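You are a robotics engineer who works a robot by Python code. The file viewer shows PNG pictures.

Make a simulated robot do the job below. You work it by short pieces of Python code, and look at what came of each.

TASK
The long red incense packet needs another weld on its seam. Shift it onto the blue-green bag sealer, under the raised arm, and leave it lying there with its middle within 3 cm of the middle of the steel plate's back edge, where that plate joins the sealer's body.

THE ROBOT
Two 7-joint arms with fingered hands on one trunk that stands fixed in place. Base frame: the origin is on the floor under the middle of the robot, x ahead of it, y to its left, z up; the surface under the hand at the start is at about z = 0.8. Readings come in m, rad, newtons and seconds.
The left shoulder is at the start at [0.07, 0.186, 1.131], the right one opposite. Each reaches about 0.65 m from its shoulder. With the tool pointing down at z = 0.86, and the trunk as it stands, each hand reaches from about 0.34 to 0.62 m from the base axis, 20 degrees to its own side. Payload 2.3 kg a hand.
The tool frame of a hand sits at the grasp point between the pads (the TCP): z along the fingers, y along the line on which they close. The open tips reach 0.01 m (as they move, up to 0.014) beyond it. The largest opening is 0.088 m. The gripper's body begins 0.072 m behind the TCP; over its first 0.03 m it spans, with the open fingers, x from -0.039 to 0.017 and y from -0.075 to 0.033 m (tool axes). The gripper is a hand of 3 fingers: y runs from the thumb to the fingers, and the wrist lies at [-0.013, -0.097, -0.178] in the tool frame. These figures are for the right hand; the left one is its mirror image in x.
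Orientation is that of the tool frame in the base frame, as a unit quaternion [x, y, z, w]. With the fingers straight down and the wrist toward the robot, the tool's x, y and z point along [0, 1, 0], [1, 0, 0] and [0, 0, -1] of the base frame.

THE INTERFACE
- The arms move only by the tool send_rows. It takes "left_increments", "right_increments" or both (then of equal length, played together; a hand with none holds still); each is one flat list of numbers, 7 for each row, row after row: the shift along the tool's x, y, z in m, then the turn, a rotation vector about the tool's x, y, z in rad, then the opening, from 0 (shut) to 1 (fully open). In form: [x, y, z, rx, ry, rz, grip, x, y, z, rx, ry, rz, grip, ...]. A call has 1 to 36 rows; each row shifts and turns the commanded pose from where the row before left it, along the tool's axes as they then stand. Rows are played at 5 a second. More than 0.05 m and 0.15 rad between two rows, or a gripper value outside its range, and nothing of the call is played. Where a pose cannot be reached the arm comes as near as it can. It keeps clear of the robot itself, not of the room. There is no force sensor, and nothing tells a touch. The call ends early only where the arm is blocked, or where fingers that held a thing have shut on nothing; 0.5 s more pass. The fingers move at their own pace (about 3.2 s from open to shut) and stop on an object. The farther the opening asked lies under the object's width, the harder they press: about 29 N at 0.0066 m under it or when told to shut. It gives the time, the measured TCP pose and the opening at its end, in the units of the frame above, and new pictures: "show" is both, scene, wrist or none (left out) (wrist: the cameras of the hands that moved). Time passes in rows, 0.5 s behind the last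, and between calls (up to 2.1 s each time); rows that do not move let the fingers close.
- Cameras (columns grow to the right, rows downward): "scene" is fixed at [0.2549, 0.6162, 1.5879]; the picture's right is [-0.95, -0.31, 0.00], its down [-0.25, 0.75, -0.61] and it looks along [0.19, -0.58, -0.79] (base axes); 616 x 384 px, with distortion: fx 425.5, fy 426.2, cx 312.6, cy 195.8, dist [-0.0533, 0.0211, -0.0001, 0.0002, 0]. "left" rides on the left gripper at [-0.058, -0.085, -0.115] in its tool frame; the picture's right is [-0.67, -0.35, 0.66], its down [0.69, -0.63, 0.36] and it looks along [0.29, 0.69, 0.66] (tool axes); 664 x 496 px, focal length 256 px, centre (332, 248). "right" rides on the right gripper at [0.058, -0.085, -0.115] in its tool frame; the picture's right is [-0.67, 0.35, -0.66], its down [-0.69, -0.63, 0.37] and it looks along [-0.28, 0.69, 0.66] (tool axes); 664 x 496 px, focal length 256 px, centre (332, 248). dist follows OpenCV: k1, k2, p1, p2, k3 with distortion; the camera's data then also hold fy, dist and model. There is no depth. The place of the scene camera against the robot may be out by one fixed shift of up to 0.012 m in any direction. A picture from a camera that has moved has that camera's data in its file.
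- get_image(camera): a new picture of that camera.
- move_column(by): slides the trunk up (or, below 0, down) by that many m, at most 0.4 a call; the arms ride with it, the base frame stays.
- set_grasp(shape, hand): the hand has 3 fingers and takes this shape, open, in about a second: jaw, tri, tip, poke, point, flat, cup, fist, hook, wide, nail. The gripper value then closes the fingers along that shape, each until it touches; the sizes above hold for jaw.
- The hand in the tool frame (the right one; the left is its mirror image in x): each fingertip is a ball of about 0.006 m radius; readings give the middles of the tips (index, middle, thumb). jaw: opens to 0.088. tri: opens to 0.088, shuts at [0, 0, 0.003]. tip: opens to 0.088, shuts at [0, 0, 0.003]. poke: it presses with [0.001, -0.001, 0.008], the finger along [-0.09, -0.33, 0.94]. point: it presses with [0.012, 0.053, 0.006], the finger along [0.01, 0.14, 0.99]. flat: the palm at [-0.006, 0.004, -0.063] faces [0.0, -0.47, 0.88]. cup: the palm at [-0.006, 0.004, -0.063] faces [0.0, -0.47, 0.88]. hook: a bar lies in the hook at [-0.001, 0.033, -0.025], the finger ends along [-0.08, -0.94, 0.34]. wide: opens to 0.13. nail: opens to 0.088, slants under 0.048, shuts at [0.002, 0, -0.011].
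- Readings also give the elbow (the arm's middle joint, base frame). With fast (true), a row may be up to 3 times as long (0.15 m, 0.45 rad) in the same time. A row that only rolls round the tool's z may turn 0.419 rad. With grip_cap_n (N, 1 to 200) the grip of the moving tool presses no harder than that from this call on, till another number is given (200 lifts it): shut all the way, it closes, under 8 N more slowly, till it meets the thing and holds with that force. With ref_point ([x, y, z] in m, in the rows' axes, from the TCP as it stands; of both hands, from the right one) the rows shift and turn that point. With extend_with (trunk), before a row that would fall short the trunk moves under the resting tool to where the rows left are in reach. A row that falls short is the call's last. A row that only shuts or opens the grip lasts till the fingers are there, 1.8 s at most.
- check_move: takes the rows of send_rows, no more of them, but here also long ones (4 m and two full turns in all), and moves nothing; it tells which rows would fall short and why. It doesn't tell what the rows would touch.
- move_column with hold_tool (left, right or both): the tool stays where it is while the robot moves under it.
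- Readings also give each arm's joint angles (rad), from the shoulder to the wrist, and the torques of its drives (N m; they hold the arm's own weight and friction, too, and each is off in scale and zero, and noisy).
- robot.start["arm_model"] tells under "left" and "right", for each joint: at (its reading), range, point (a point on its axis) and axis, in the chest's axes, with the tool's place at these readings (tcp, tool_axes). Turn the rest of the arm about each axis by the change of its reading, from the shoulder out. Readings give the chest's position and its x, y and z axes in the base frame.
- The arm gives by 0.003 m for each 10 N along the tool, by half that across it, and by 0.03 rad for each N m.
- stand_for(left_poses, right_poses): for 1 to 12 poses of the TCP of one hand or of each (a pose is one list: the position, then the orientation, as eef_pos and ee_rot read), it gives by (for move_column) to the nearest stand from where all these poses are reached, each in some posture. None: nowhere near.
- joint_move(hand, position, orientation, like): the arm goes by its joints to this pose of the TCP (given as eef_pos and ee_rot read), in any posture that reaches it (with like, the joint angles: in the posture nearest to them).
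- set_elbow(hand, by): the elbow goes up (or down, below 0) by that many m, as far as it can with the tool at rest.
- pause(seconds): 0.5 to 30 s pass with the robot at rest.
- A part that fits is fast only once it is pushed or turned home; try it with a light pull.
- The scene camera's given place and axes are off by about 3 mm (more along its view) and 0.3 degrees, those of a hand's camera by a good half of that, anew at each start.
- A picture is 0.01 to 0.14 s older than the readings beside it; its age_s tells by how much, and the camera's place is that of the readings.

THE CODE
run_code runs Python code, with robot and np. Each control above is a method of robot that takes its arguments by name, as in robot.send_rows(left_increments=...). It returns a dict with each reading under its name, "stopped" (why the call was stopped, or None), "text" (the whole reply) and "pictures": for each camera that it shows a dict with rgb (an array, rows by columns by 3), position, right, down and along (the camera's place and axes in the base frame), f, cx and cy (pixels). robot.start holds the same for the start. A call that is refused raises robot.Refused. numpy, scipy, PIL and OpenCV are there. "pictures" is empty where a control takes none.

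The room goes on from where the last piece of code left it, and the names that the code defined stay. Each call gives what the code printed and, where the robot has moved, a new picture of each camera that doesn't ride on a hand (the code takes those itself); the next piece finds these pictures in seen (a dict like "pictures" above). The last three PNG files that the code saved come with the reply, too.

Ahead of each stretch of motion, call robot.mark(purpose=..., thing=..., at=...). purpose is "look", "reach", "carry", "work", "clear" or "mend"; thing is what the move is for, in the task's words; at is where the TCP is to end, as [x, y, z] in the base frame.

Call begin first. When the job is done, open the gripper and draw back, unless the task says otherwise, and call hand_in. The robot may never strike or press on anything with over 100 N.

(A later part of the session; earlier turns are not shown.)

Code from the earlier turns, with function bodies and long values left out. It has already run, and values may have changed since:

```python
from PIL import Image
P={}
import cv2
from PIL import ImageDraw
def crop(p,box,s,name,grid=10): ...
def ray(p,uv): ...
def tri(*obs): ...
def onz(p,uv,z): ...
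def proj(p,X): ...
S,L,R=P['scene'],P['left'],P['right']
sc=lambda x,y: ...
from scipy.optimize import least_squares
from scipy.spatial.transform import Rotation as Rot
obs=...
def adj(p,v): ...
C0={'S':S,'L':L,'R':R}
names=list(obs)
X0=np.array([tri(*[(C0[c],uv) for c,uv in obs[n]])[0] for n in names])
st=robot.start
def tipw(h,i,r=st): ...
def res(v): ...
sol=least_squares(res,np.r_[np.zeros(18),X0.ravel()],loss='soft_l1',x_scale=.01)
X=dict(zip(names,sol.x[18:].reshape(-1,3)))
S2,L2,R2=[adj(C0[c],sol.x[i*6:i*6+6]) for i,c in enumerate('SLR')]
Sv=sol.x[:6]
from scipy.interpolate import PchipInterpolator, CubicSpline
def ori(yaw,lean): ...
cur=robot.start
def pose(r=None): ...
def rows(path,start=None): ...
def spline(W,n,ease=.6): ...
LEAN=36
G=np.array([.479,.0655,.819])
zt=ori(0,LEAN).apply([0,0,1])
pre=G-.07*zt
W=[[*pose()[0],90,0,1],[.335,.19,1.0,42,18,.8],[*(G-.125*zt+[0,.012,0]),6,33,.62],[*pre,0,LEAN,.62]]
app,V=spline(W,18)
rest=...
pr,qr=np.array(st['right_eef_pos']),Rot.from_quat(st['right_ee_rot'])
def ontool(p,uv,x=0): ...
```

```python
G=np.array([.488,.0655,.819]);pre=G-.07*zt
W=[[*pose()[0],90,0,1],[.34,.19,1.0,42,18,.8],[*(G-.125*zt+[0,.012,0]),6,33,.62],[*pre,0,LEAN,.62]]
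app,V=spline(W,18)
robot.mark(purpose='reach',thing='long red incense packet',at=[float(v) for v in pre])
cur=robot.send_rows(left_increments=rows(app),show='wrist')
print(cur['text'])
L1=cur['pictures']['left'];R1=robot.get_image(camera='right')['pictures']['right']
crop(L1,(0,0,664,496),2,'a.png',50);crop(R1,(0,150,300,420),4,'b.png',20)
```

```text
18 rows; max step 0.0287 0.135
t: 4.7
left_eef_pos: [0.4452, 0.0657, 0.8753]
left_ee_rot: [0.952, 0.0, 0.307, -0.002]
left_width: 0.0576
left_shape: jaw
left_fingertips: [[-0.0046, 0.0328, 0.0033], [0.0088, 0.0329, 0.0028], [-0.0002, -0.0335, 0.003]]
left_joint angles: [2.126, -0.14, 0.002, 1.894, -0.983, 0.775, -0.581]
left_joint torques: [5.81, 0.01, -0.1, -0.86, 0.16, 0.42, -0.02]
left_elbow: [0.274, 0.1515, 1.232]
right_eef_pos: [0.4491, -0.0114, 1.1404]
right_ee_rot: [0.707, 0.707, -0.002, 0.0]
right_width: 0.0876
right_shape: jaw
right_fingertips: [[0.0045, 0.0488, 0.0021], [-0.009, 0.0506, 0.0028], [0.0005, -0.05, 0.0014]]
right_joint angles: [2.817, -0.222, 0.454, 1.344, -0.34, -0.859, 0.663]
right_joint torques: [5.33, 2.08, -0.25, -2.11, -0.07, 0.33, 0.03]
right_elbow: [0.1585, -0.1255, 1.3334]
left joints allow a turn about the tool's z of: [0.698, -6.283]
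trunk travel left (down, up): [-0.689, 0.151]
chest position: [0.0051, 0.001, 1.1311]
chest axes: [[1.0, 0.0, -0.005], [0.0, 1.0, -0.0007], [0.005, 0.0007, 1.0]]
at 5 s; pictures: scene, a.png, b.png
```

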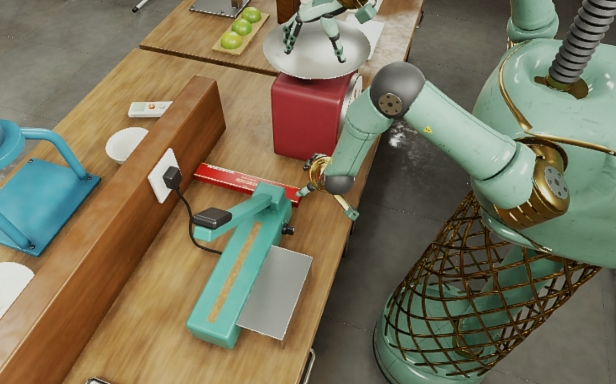

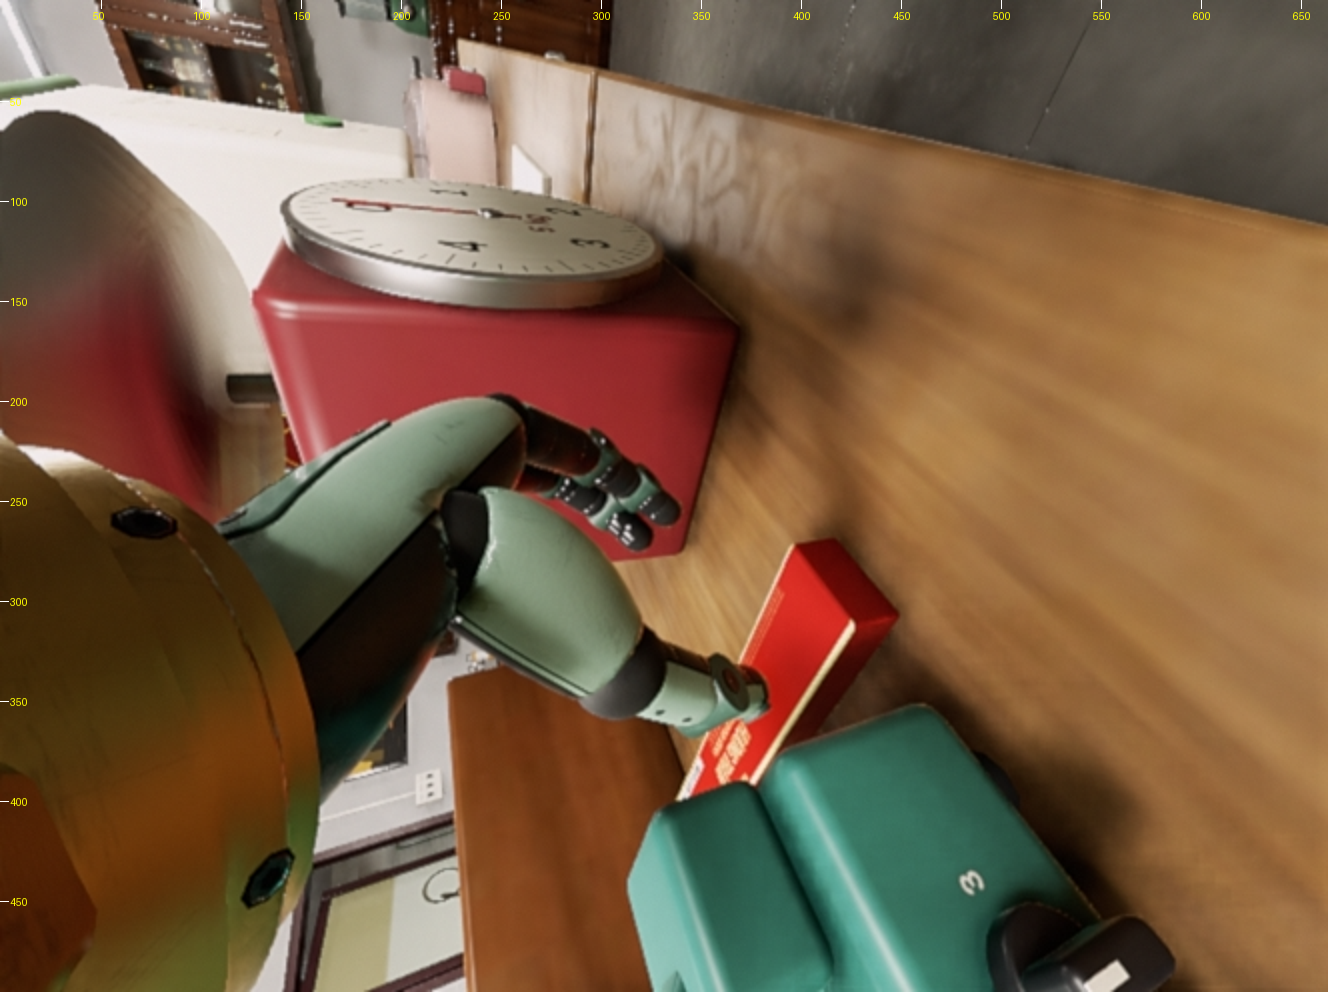

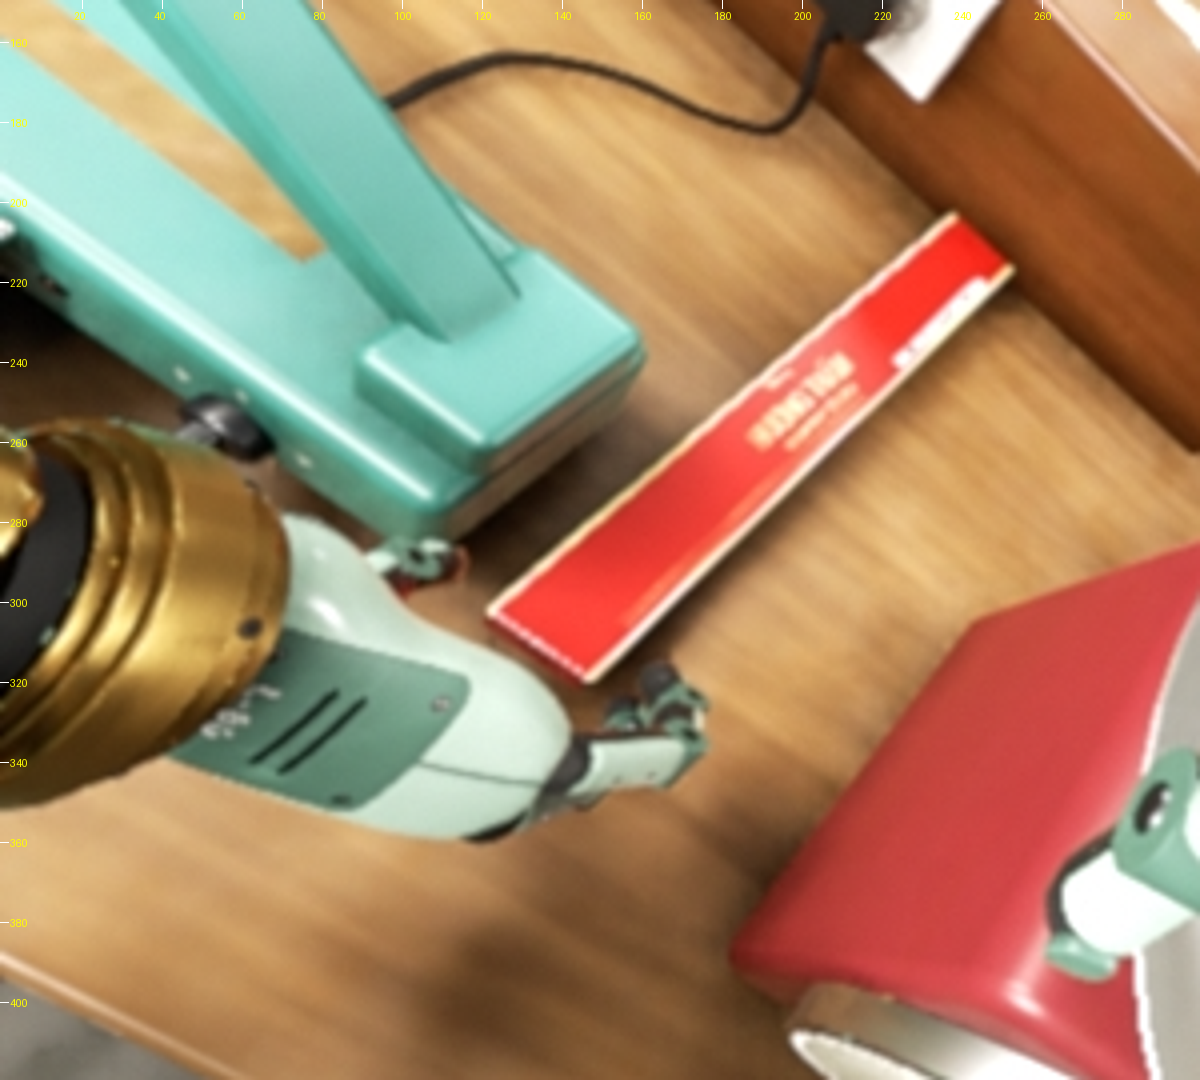

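```python
h=lambda x,y:(x/2-.5,y/2-.5)
print('nl',tri((L1,h(855,622)),(L,(532.5,134.5)),(R,(120.5,302.5))))
print('nr',tri((L1,h(792,544)),(L,(558,109.5)),(R,(147,321))))
print('nlb',tri((L1,h(900,614)),(L,(533,142.5)),(R,(120.5,305))))
print('nrb',tri((L1,h(835,538)),(L,(558.5,120)),(R,(145,322))))
def onax(p,uv,ax,v):
    o,d=ray(p,uv);return (o+d*(v-o[ax])/d[ax]).round(4)
for u in[(855,622),(792,544),(900,614),(835,538)]:print(onax(L1,h(*u),0,.456))
print('sealer corner',onax(L1,h(925,703),0,.461),onax(L1,h(780,752),0,.461),onax(L1,h(665,805),0,.475))
print([proj(L1,tipw('left',i,cur))*2 for i in range(3)],[proj(R1,tipw('left',i,cur)) for i in range(3)])
```

```text
nl (array([0.4545, 0.0856, 0.8237]), [np.float64(0.0037), np.float64(0.0007), np.float64(0.003)])
nr (array([0.4553, 0.0468, 0.824 ]), [np.float64(0.0023), np.float64(0.0012), np.float64(0.0012)])
nlb (array([0.4566, 0.0852, 0.804 ]), [np.float64(0.0036), np.float64(0.0011), np.float64(0.0026)])
nrb (array([0.4564, 0.0471, 0.804 ]), [np.float64(0.0028), np.float64(0.0008), np.float64(0.0022)])
[0.456  0.0806 0.8199]
[0.456  0.0433 0.8213]
[0.456  0.0818 0.8012]
[0.456  0.044  0.8014]
sealer corner [0.461  0.1091 0.8126] [0.461  0.1086 0.8646] [0.475  0.1072 0.8946]
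[array([[668.91926515, 515.82770218]]), array([[642.03764057, 541.07876407]]), array([[749.59582638, 698.77959554]])] [array([[155.45158858, 329.71007953]]), array([[163.9169921 , 321.48228707]]), array([[108.76730289, 292.91175284]])]
at 5 s; pictures: none, as the robot has not moved
```

```python
def overlay(p,pts,box,s,name):
    crop(p,box,s,name);im=Image.open(name);d=ImageDraw.Draw(im)
    for x in pts:
        u=(proj(p,x)[0]-box[:2]+.5)*s;r=.006*p['f']/((x-p['position'])@p['along'])*s
        d.ellipse([u[0]-r,u[1]-r,u[0]+r,u[1]+r],outline='cyan')
    im.save(name)
overlay(L1,[tipw('left',i,cur) for i in range(3)],(280,210,470,390),6,'a.png')
overlay(R1,[tipw('left',i,cur) for i in range(3)]+[tipw('right',i,cur) for i in range(3)],(80,210,380,410),4,'b.png')
for u in[(865,632),(802,554),(910,624),(845,548)]:print(onax(L1,h(*u),0,.456))
q=pose()[1];print(q.inv().apply(L1['position']-pose()[0]), pose(st)[1].inv().apply(L['position']-pose(st)[0]))
```

```text
[0.456  0.0848 0.8191]
[0.456  0.0489 0.8204]
[0.456  0.0862 0.8007]
[0.456  0.0497 0.8008]
[-0.05811527 -0.08347124 -0.11610835] [-0.05982649 -0.0852     -0.11533122]
at 5 s; pictures: a.png, b.png
```

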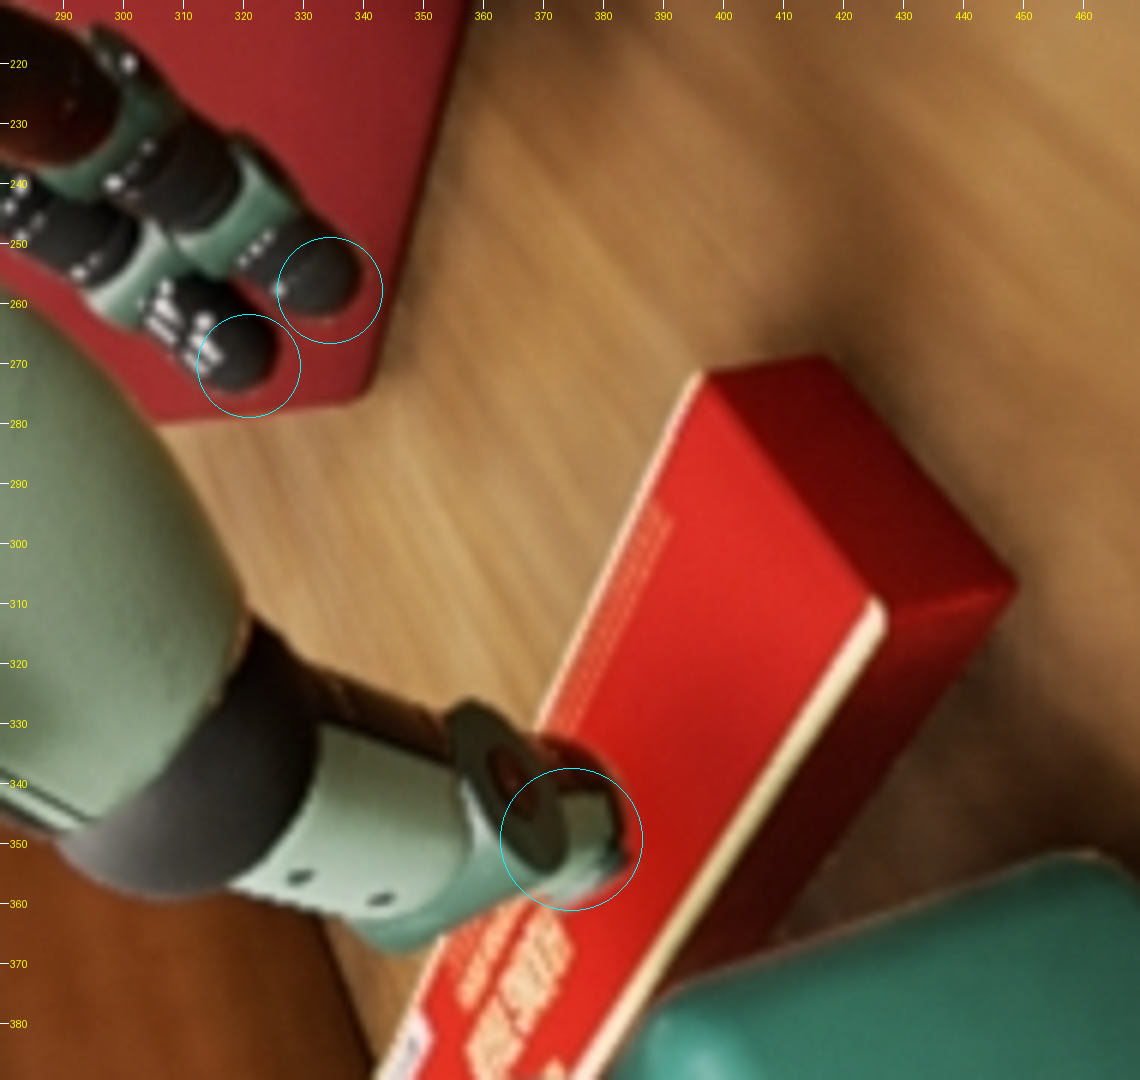

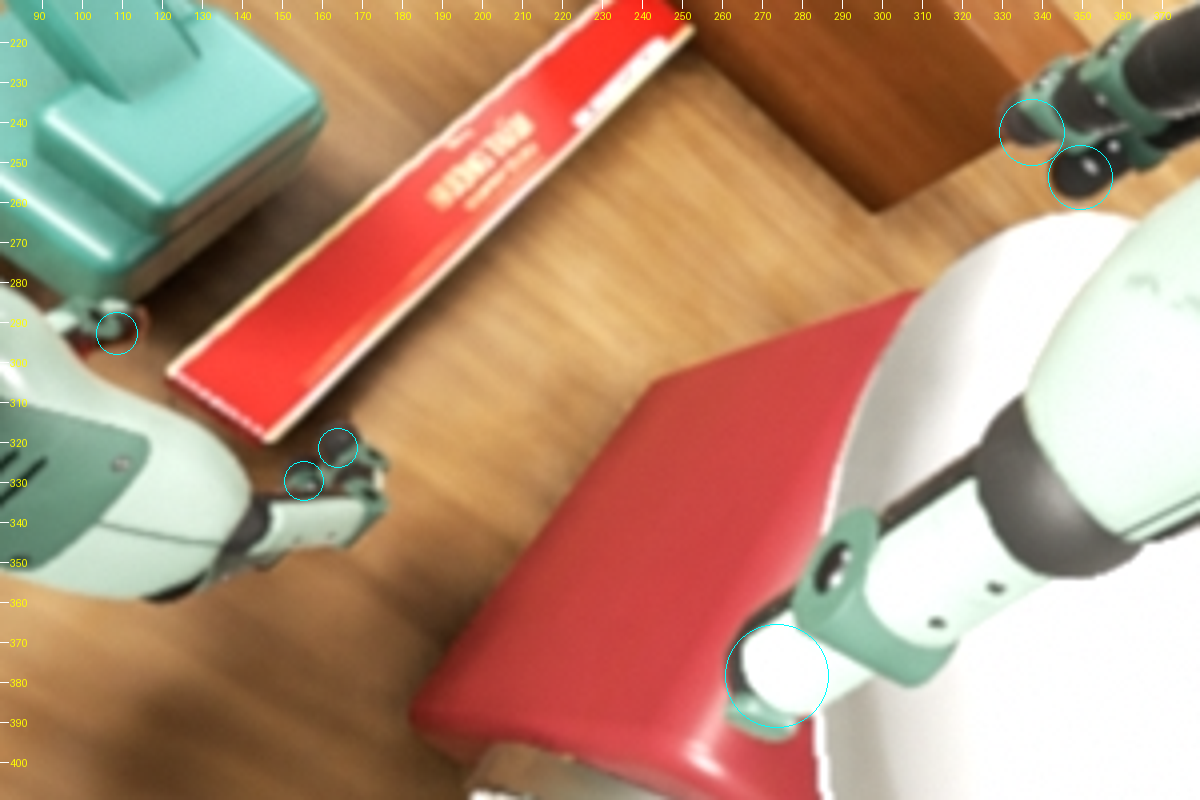

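```python
G=np.array([.490,.0655,.815])
p0=pose()[0]
path=[(p0+(G-p0)*t,ori(0,LEAN),.56) for t in(.2,.45,.68,.85,.95,1)]
robot.mark(purpose='reach',thing='long red incense packet',at=[float(v) for v in G])
cur=robot.send_rows(left_increments=rows(path),show='wrist')
print(cur['text'])
L1=cur['pictures']['left'];R1=robot.get_image(camera='right')['pictures']['right']
crop(L1,(200,180,480,460),4,'a.png',20);crop(R1,(60,190,270,350),5,'b.png',20)
```

```text
6 rows; max step 0.0188 0.006
t: 6.4
left_eef_pos: [0.485, 0.0633, 0.8242]
left_ee_rot: [0.948, -0.002, 0.317, -0.006]
left_width: 0.0491
left_shape: jaw
left_fingertips: [[-0.0048, 0.0312, 0.0029], [0.009, 0.0299, 0.0034], [0.0045, -0.0321, 0.0015]]
left_joint angles: [1.813, -0.119, -0.023, 1.454, -1.101, 0.693, -0.447]
left_joint torques: [0.49, 0.07, -1.39, 0.29, -0.02, -1.02, 0.32]
left_elbow: [0.2964, 0.1615, 1.161]
right_eef_pos: [0.4452, -0.0134, 1.1433]
right_ee_rot: [0.707, 0.707, 0.0, 0.001]
right_width: 0.0876
right_shape: jaw
right_fingertips: [[0.0045, 0.0488, 0.0021], [-0.009, 0.0506, 0.0028], [0.0005, -0.05, 0.0014]]
right_joint angles: [2.791, -0.223, 0.449, 1.319, -0.342, -0.862, 0.658]
right_joint torques: [4.58, 1.73, -0.62, -2.53, -0.11, 0.25, -0.04]
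right_elbow: [0.1652, -0.1225, 1.3311]
left joints allow a turn about the tool's z of: [1.571, -6.283]
trunk travel left (down, up): [-0.689, 0.151]
chest position: [-0.0027, -0.001, 1.1295]
chest axes: [[1.0, 0.0002, 0.0032], [-0.0002, 1.0, 0.0004], [-0.0032, -0.0004, 1.0]]
at 6 s; pictures: scene, a.png, b.png
```

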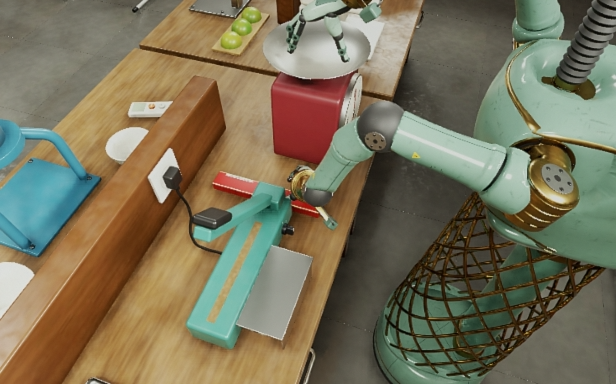

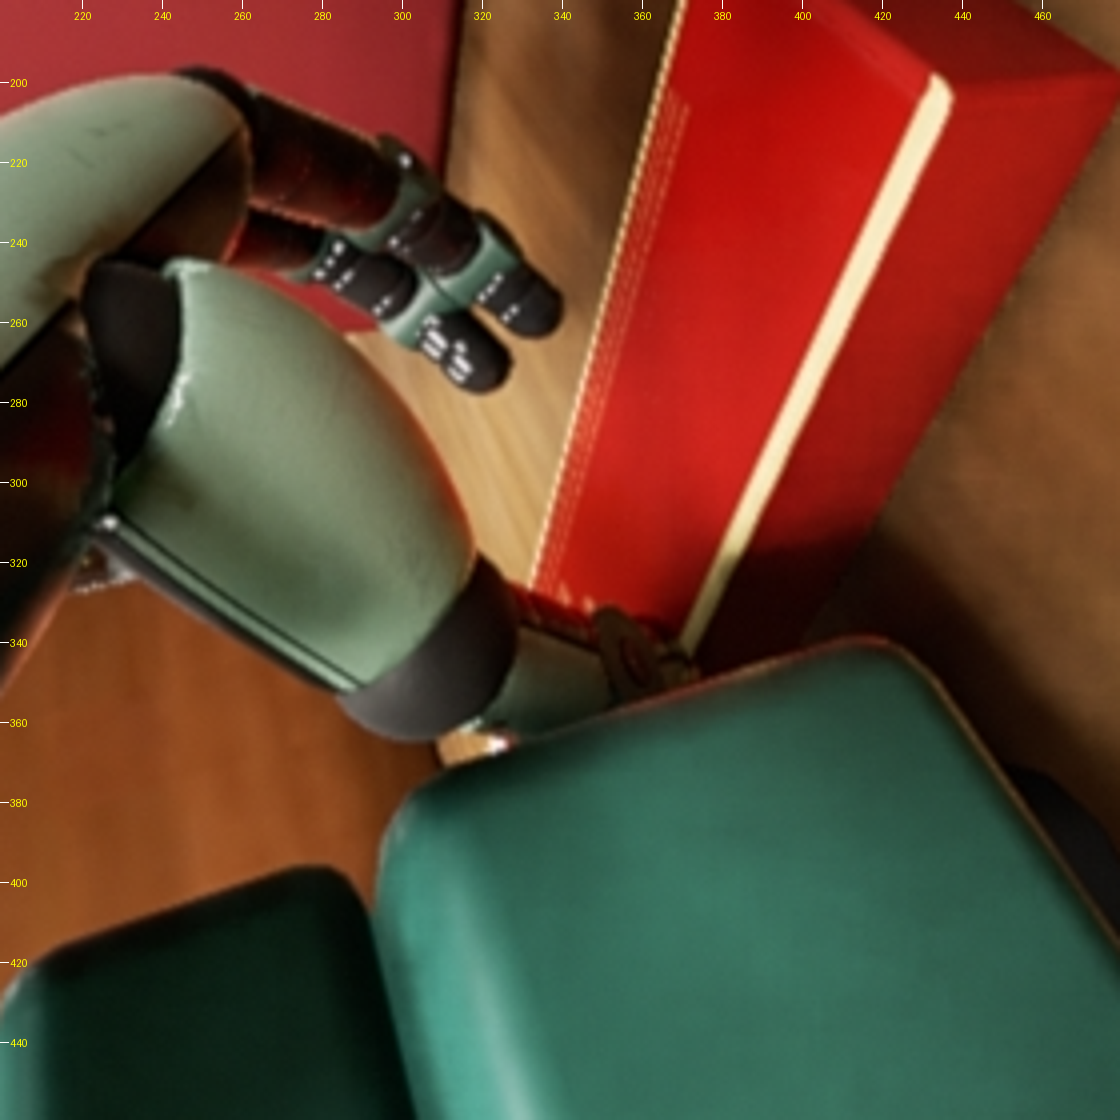

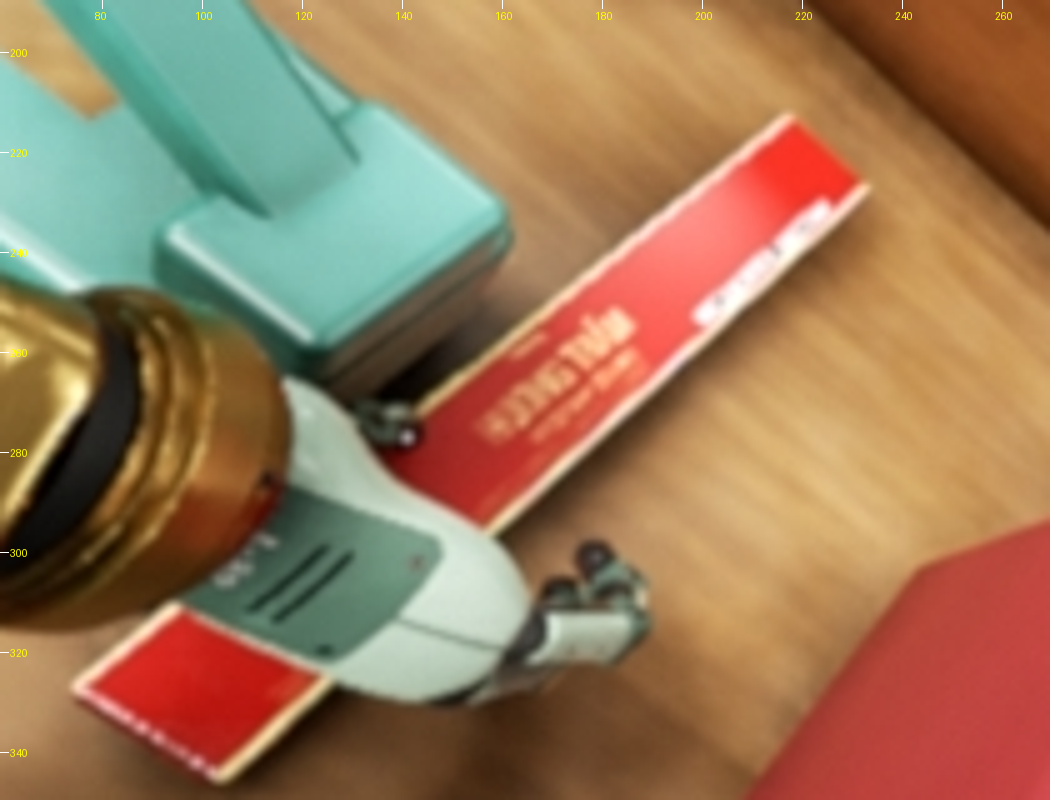

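```python
c5=lambda x,y:(60+x/5-.5,190+y/5-.5)
for u in[(790,113),(872,187),(72,686),(222,784)]:print(onz(R1,c5(*u),.824))
cmd=(G.copy(),ori(0,LEAN))
up=np.array([.482,.0655,.842])
robot.mark(purpose='mend',thing='long red incense packet',at=[float(v) for v in up])
cur=robot.send_rows(left_increments=rows([([.486,.0645,.828],ori(0,LEAN),.56),(up,ori(0,LEAN),.56)],cmd),show='wrist')
print(cur['text'])
L1=cur['pictures']['left'];R1=robot.get_image(camera='right')['pictures']['right']
crop(L1,(240,140,540,440),4,'a.png',20);crop(R1,(60,190,270,360),5,'b.png',20)
```

```text
[0.661  0.0979 0.824 ]
[0.6611 0.0586 0.824 ]
[0.4047 0.0995 0.824 ]
[0.404  0.0603 0.824 ]
2 rows; max step 0.0146 0.0
t: 8.1
left_eef_pos: [0.4828, 0.0646, 0.8427]
left_ee_rot: [0.95, -0.002, 0.312, 0.002]
left_width: 0.0489
left_shape: jaw
left_fingertips: [[-0.0048, 0.0312, 0.0029], [0.009, 0.0299, 0.0034], [0.0001, -0.0317, 0.0021]]
left_joint angles: [1.923, -0.115, -0.017, 1.588, -1.093, 0.724, -0.468]
left_joint torques: [5.72, 0.35, -0.17, -1.59, 0.02, 0.33, 0.08]
left_elbow: [0.2905, 0.1585, 1.1868]
right_eef_pos: [0.4489, -0.011, 1.1428]
right_ee_rot: [0.707, 0.707, -0.002, 0.0]
right_width: 0.0876
right_shape: jaw
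right_fingertips: [[0.0045, 0.0488, 0.0021], [-0.009, 0.0506, 0.0028], [0.0005, -0.05, 0.0014]]
right_joint angles: [2.82, -0.22, 0.454, 1.347, -0.339, -0.859, 0.665]
right_joint torques: [4.25, 2.11, -0.59, -2.62, -0.11, 0.27, -0.01]
right_elbow: [0.1634, -0.1259, 1.3315]
left joints allow a turn about the tool's z of: [1.396, -6.283]
trunk travel left (down, up): [-0.689, 0.151]
chest position: [0.0047, -0.0, 1.1295]
chest axes: [[1.0, 0.0, -0.0048], [0.0, 1.0, -0.0007], [0.0048, 0.0007, 1.0]]
at 8 s; pictures: scene, a.png, b.png
```

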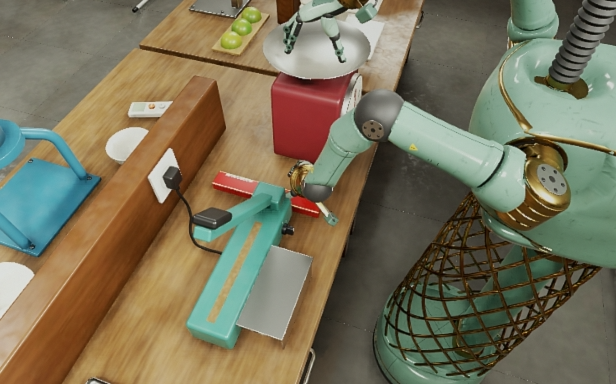

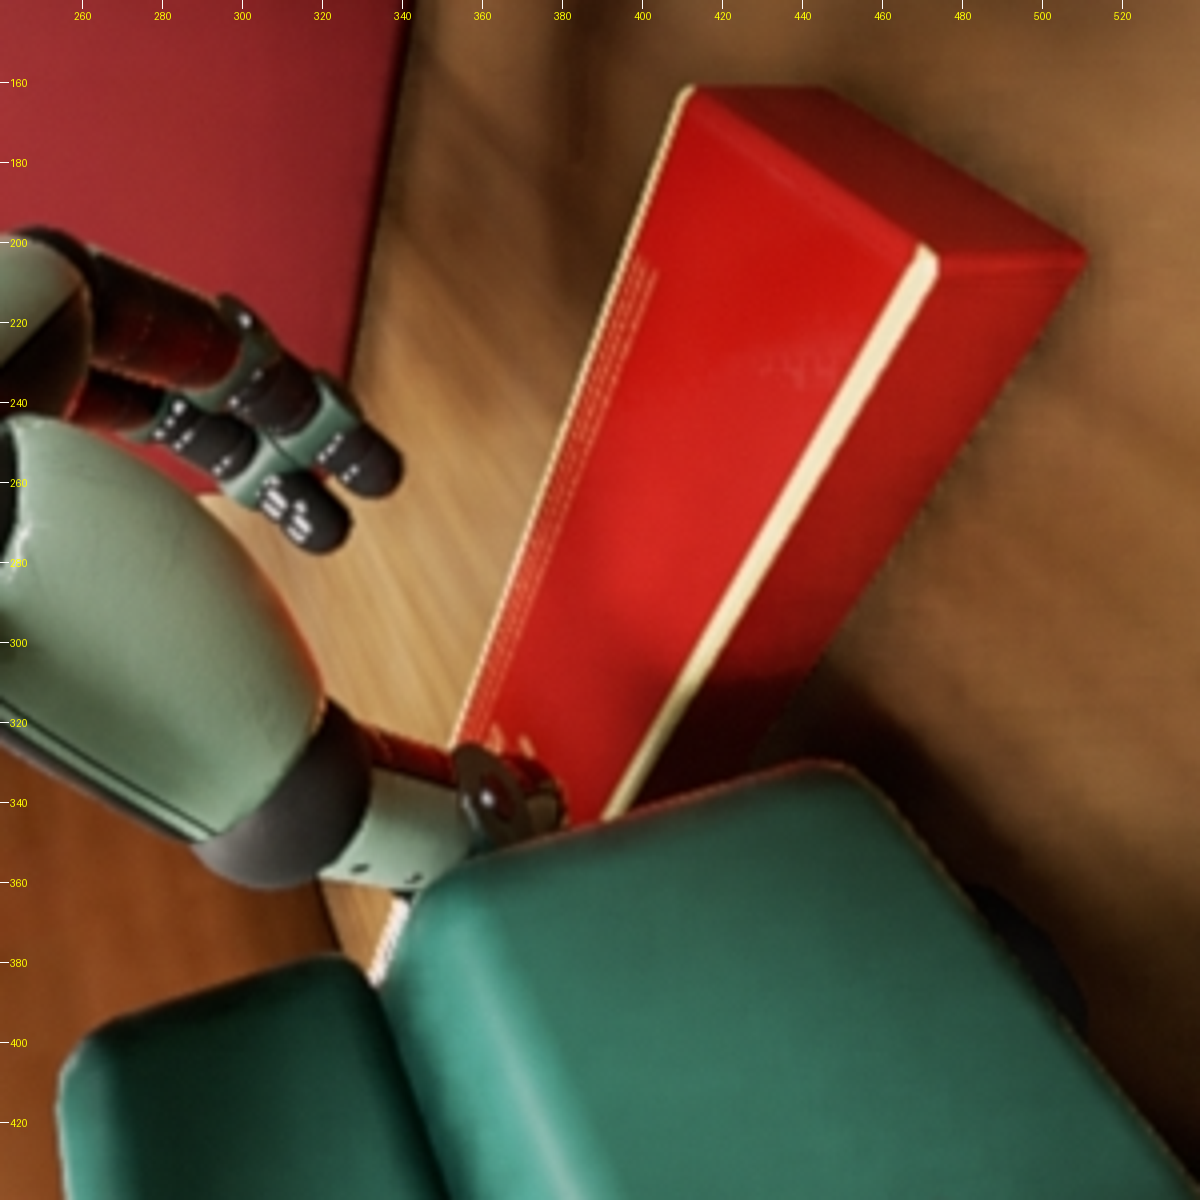

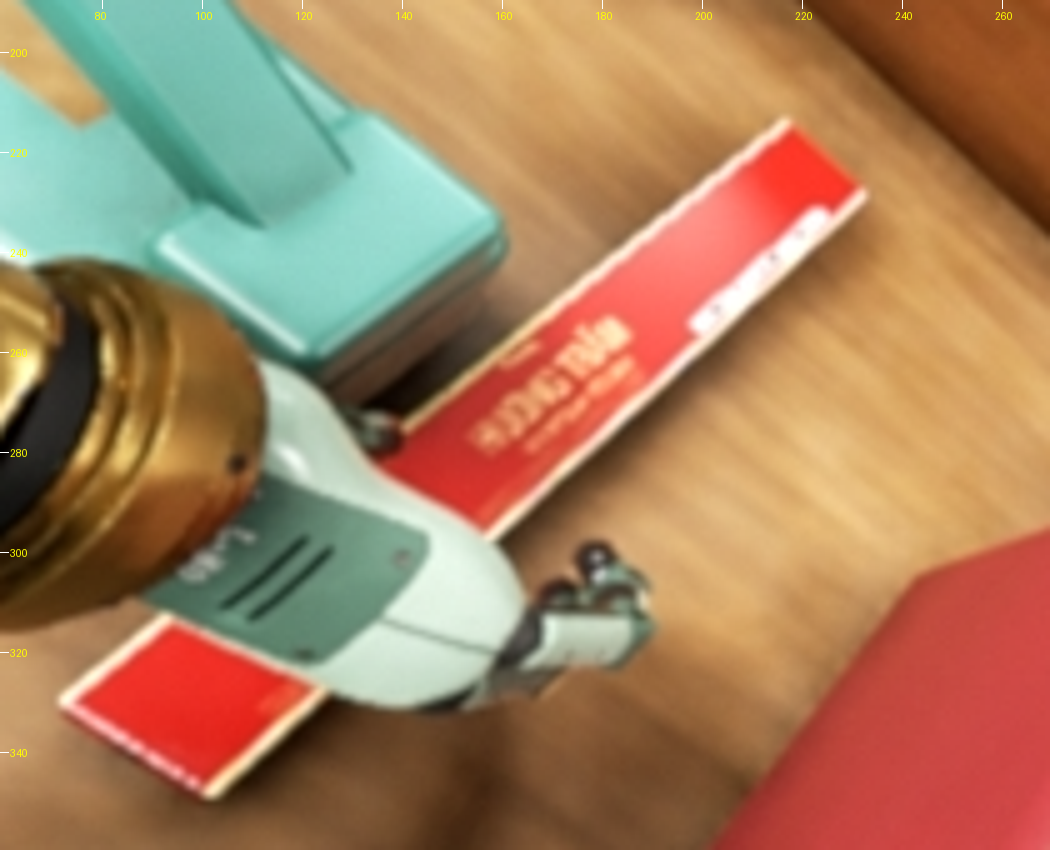

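```python
for u in[(788,118),(869,194),(57,701),(212,800)]:print(onz(R1,c5(*u),.823))
c4=lambda x,y:(240+x/4-.5,140+y/4-.5)
# close-range correction of left camera from fingertip offset (about 3, 3.5 px at 0.17 m)
def fixL(p):
    q=dict(p);q['position']=p['position']+.002*p['right']+.0023*p['down'];return q
for LL in(L1,fixL(L1)):
    print(tri((LL,c4(940,258)),(R1,c5(57,701))),tri((LL,c4(685,85)),(R1,c5(212,800))))
    print([onax(LL,c4(*u),0,.403) for u in[(940,258),(685,85),(1090,252),(825,86)]])
    print('edge',onz(LL,c4(625,815),.822),'sealer',onax(LL,c4(840,757),0,.461),onax(LL,c4(430,870),0,.461))
print('sealer hinge now',onz(R1,c5(165,243),.899),X['hinge'])
```

```text
[0.6607 0.0966 0.823 ]
[0.66   0.0571 0.823 ]
[0.4033 0.0984 0.823 ]
[0.4028 0.0586 0.823 ]
(array([0.4022, 0.0976, 0.8271]), [np.float64(0.0008), np.float64(0.0008)]) (array([0.4024, 0.0585, 0.8257]), [np.float64(0.0001), np.float64(0.0001)])
[array([0.403 , 0.0949, 0.8236]), array([0.403 , 0.0565, 0.8241]), array([0.403 , 0.0956, 0.8052]), array([0.403 , 0.0561, 0.8032])]
edge [0.4945 0.0935 0.822 ] sealer [0.461  0.1087 0.814 ] [0.461  0.108  0.8658]
(array([0.4034, 0.0984, 0.824 ]), [np.float64(0.0002), np.float64(0.0002)]) (array([0.4036, 0.0588, 0.8227]), [np.float64(0.0008), np.float64(0.0008)])
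[array([0.403 , 0.0993, 0.8253]), array([0.403 , 0.0625, 0.8258]), array([0.403 , 0.0999, 0.8077]), array([0.403 , 0.0621, 0.8058])]
edge [0.4934 0.0967 0.822 ] sealer [0.461  0.1115 0.8138] [0.461  0.1107 0.8648]
sealer hinge now [0.4738 0.1494 0.899 ] [0.475104   0.15033108 0.89894461]
at 8 s; pictures: none, as the robot has not moved
```

```python
G=np.array([.442,.078,.8155]);O=ori(0,LEAN)
path=[([.466,.0655,.845],O,.56),([.447,.068,.846],O,.60),([.434,.076,.843],O,.66),([.432,.078,.835],O,.66),([.437,.078,.824],O,.66),([.441,.078,.8175],O,.66),(G,O,.66)]
robot.mark(purpose='reach',thing='long red incense packet',at=[float(v) for v in G])
cur=robot.send_rows(left_increments=rows(path,(up,O)),show='wrist')
def brief():
    for k in['stopped','t','left_eef_pos','left_ee_rot','left_width','left_fingertips','left_joint angles','left_joint torques','left_elbow','chest position']:print(k,cur[k])
brief()
L1=cur['pictures']['left'];R1=robot.get_image(camera='right')['pictures']['right']
crop(L1,(240,140,540,440),3,'a.png',20);crop(R1,(60,190,270,360),5,'b.png',20)
```

```text
7 rows; max step 0.0192 0.0
stopped None
t 10.3
left_eef_pos [0.4423, 0.0755, 0.8158]
left_ee_rot [0.95, -0.001, 0.312, 0.002]
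left_width 0.0564
left_fingertips [[-0.0046, 0.0357, 0.0033], [0.0094, 0.0352, 0.0034], [0.0, -0.0358, 0.0018]]
left_joint angles [1.869, -0.11, -0.047, 1.752, -0.929, 0.86, -0.709]
left_joint torques [6.06, -0.23, -0.01, -0.69, 0.08, 0.45, -0.01]
left_elbow [0.2937, 0.164, 1.1787]
chest position [0.0049, 0.0001, 1.1295]
at 10 s; pictures: scene, a.png, b.png
```

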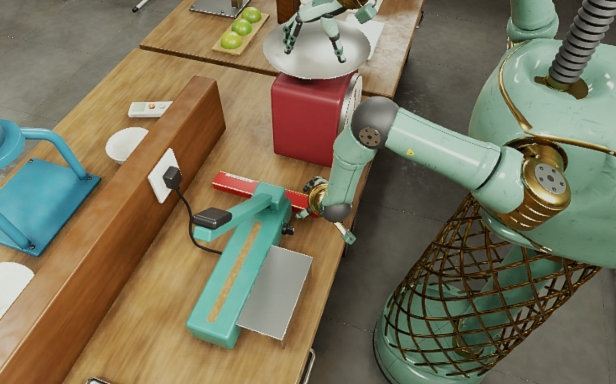

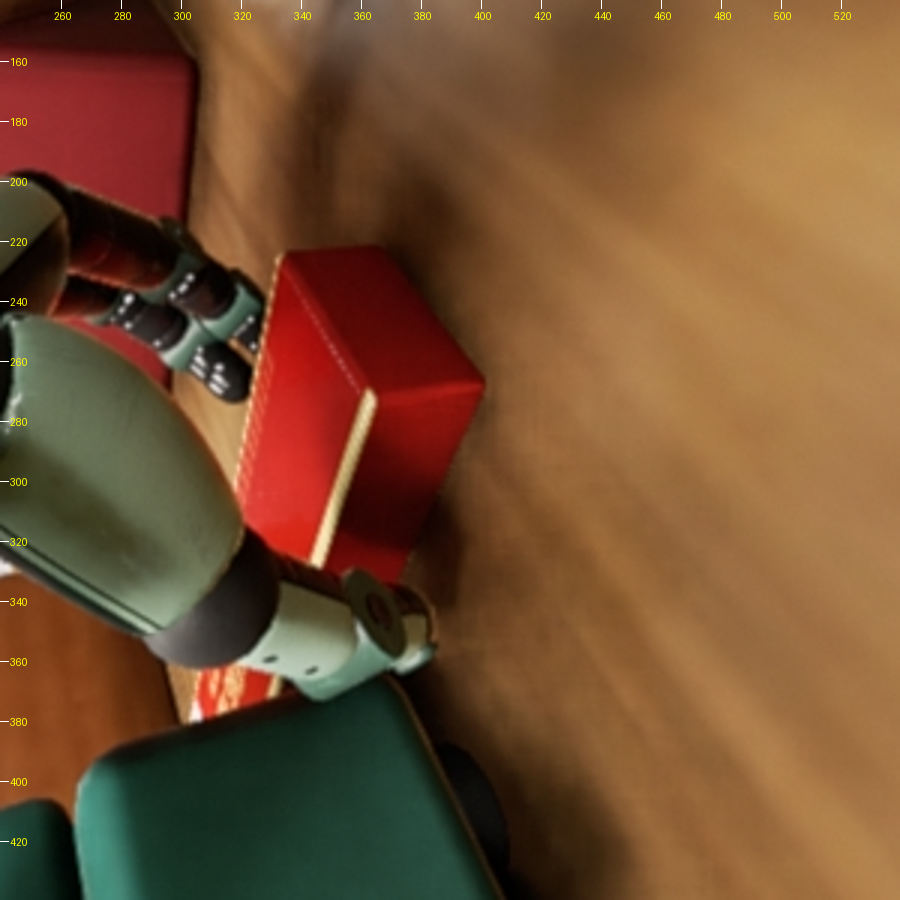

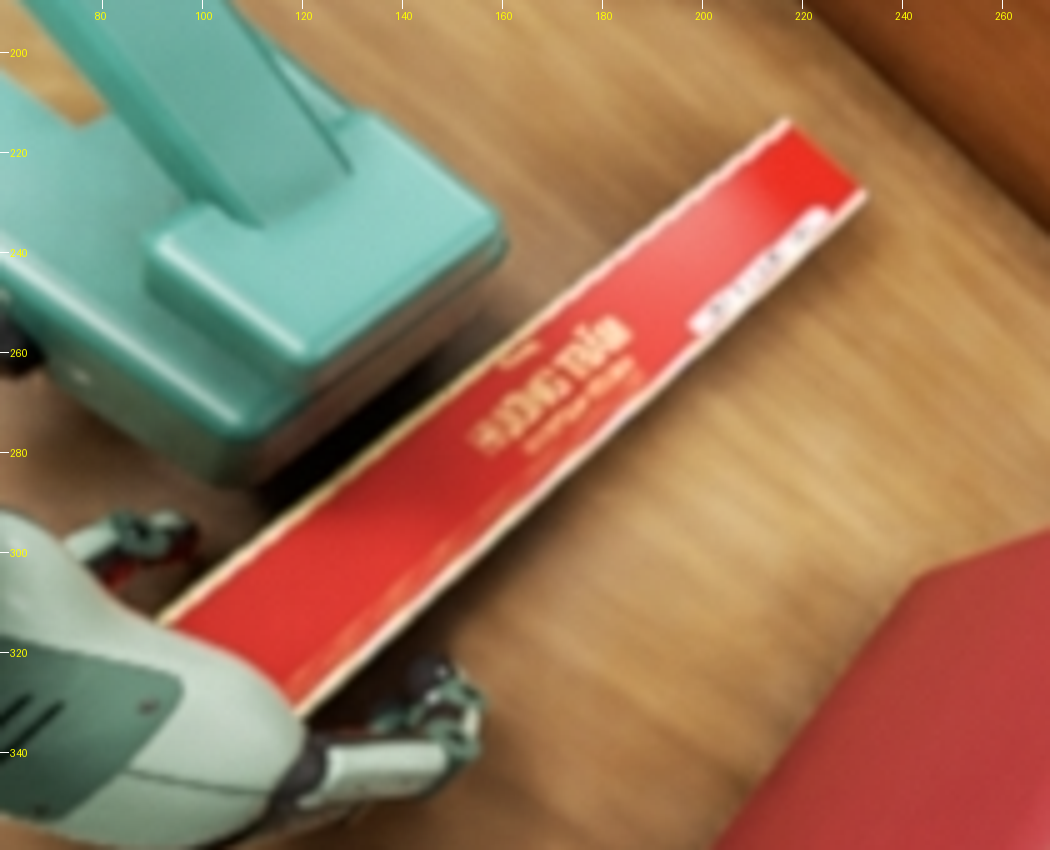

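```python
G2=G+[0,.0015,0]
robot.mark(purpose='reach',thing='long red incense packet',at=[float(v) for v in G2])
cur=robot.send_rows(left_increments=rows([(G2,O,.5),(G2,O,0)],(G,O)),show='wrist')
brief()
L1=cur['pictures']['left'];R1=robot.get_image(camera='right')['pictures']['right']
crop(L1,(240,140,540,440),3,'a.png',20);crop(R1,(60,190,270,360),5,'b.png',20)
print([tipw('left',i,cur).round(4) for i in range(3)])
Lg=L1;Rg=R1;curg=cur
```

```text
2 rows; max step 0.0015 0.0
stopped None
t 12.0
left_eef_pos [0.4415, 0.0766, 0.8158]
left_ee_rot [0.95, -0.001, 0.312, 0.002]
left_width 0.0299
left_fingertips [[-0.0063, 0.0221, 0.0032], [0.0085, 0.0232, 0.0031], [-0.0011, -0.0221, 0.0017]]
left_joint angles [1.868, -0.106, -0.051, 1.751, -0.934, 0.862, -0.709]
left_joint torques [5.96, 0.15, -0.14, -0.56, 0.05, 0.34, 0.03]
left_elbow [0.2951, 0.1607, 1.1753]
chest position [0.005, -0.0, 1.1295]
[array([0.4383, 0.0545, 0.8096]), array([0.4501, 0.0534, 0.8184]), array([0.4417, 0.0987, 0.8137])]
at 12 s; pictures: scene, a.png, b.png
```

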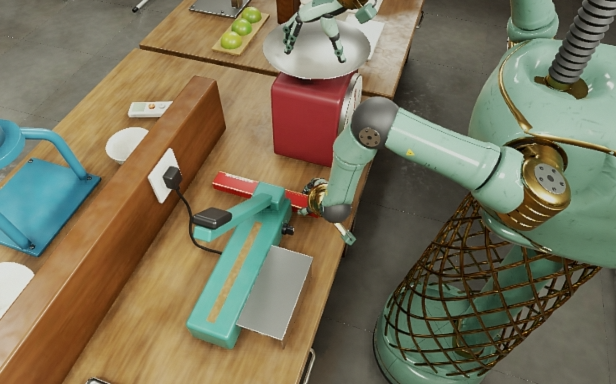

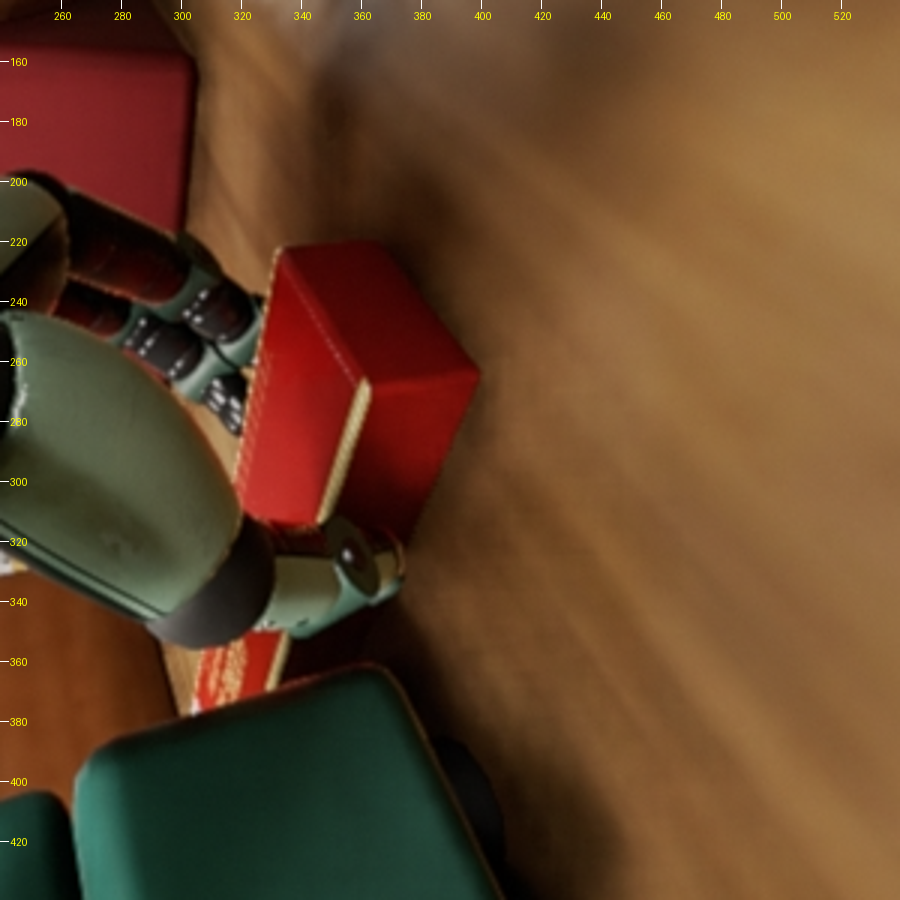

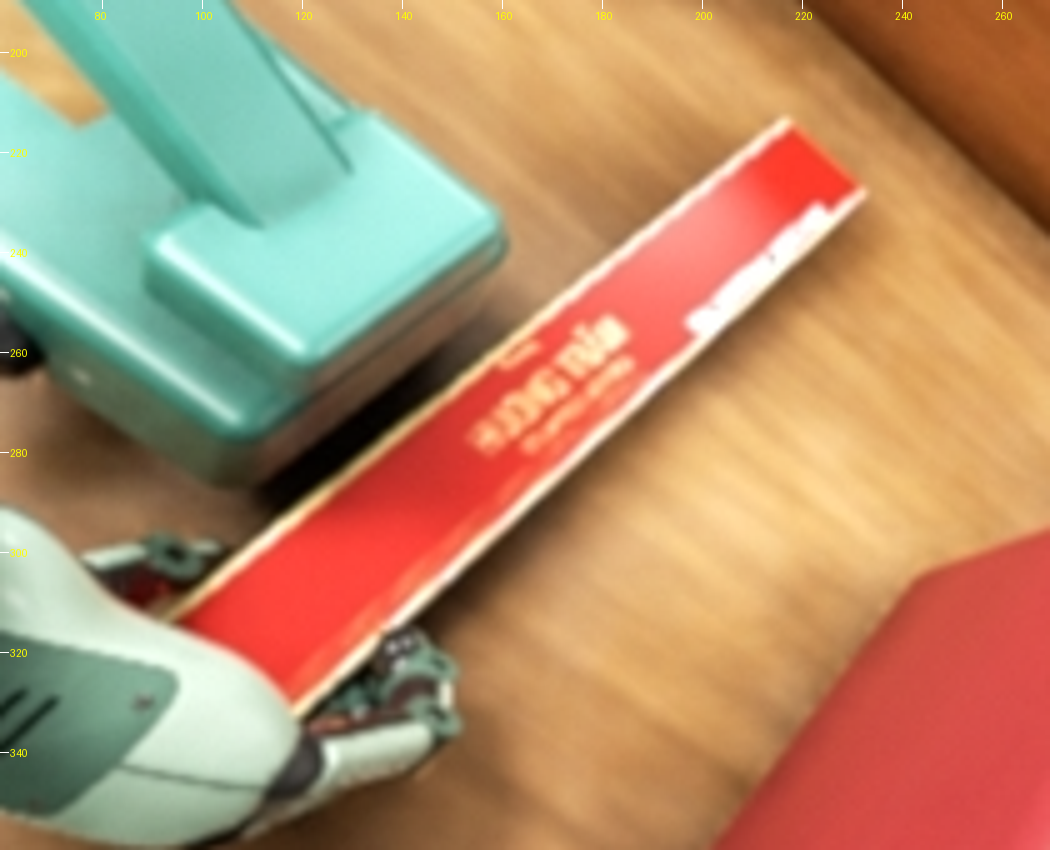

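```python
E=np.array([.425,.076,.865])
path=[([.442,.079,.821],O,0),([.440,.078,.832],O,0),([.436,.077,.845],O,0),([.430,.076,.857],O,0),(E,O,0)]
robot.mark(purpose='carry',thing='long red incense packet',at=[float(v) for v in E])
cur=robot.send_rows(left_increments=rows(path,(G2,O)),show='both')
brief()
L1=cur['pictures']['left'];S1=adj(cur['pictures']['scene'],Sv);R1=robot.get_image(camera='right')['pictures']['right']
crop(L1,(240,140,540,440),3,'a.png',20);crop(R1,(60,190,270,360),5,'b.png',20);crop(S1,(190,140,370,260),6,'c.png',20)
```

```text
5 rows; max step 0.0136 0.0
stopped None
t 13.4
left_eef_pos [0.4243, 0.075, 0.8654]
left_ee_rot [0.95, -0.001, 0.311, 0.002]
left_width 0.0284
left_fingertips [[-0.0063, 0.0221, 0.0032], [0.0094, 0.0236, 0.0039], [-0.0011, -0.0221, 0.0017]]
left_joint angles [2.096, -0.126, -0.03, 1.986, -0.929, 0.873, -0.705]
left_joint torques [6.26, 0.84, -0.37, -1.04, 0.0, 0.49, 0.01]
left_elbow [0.2797, 0.1594, 1.2234]
chest position [0.0048, 0.0001, 1.1295]
at 13 s; pictures: scene, a.png, b.png, c.png
```

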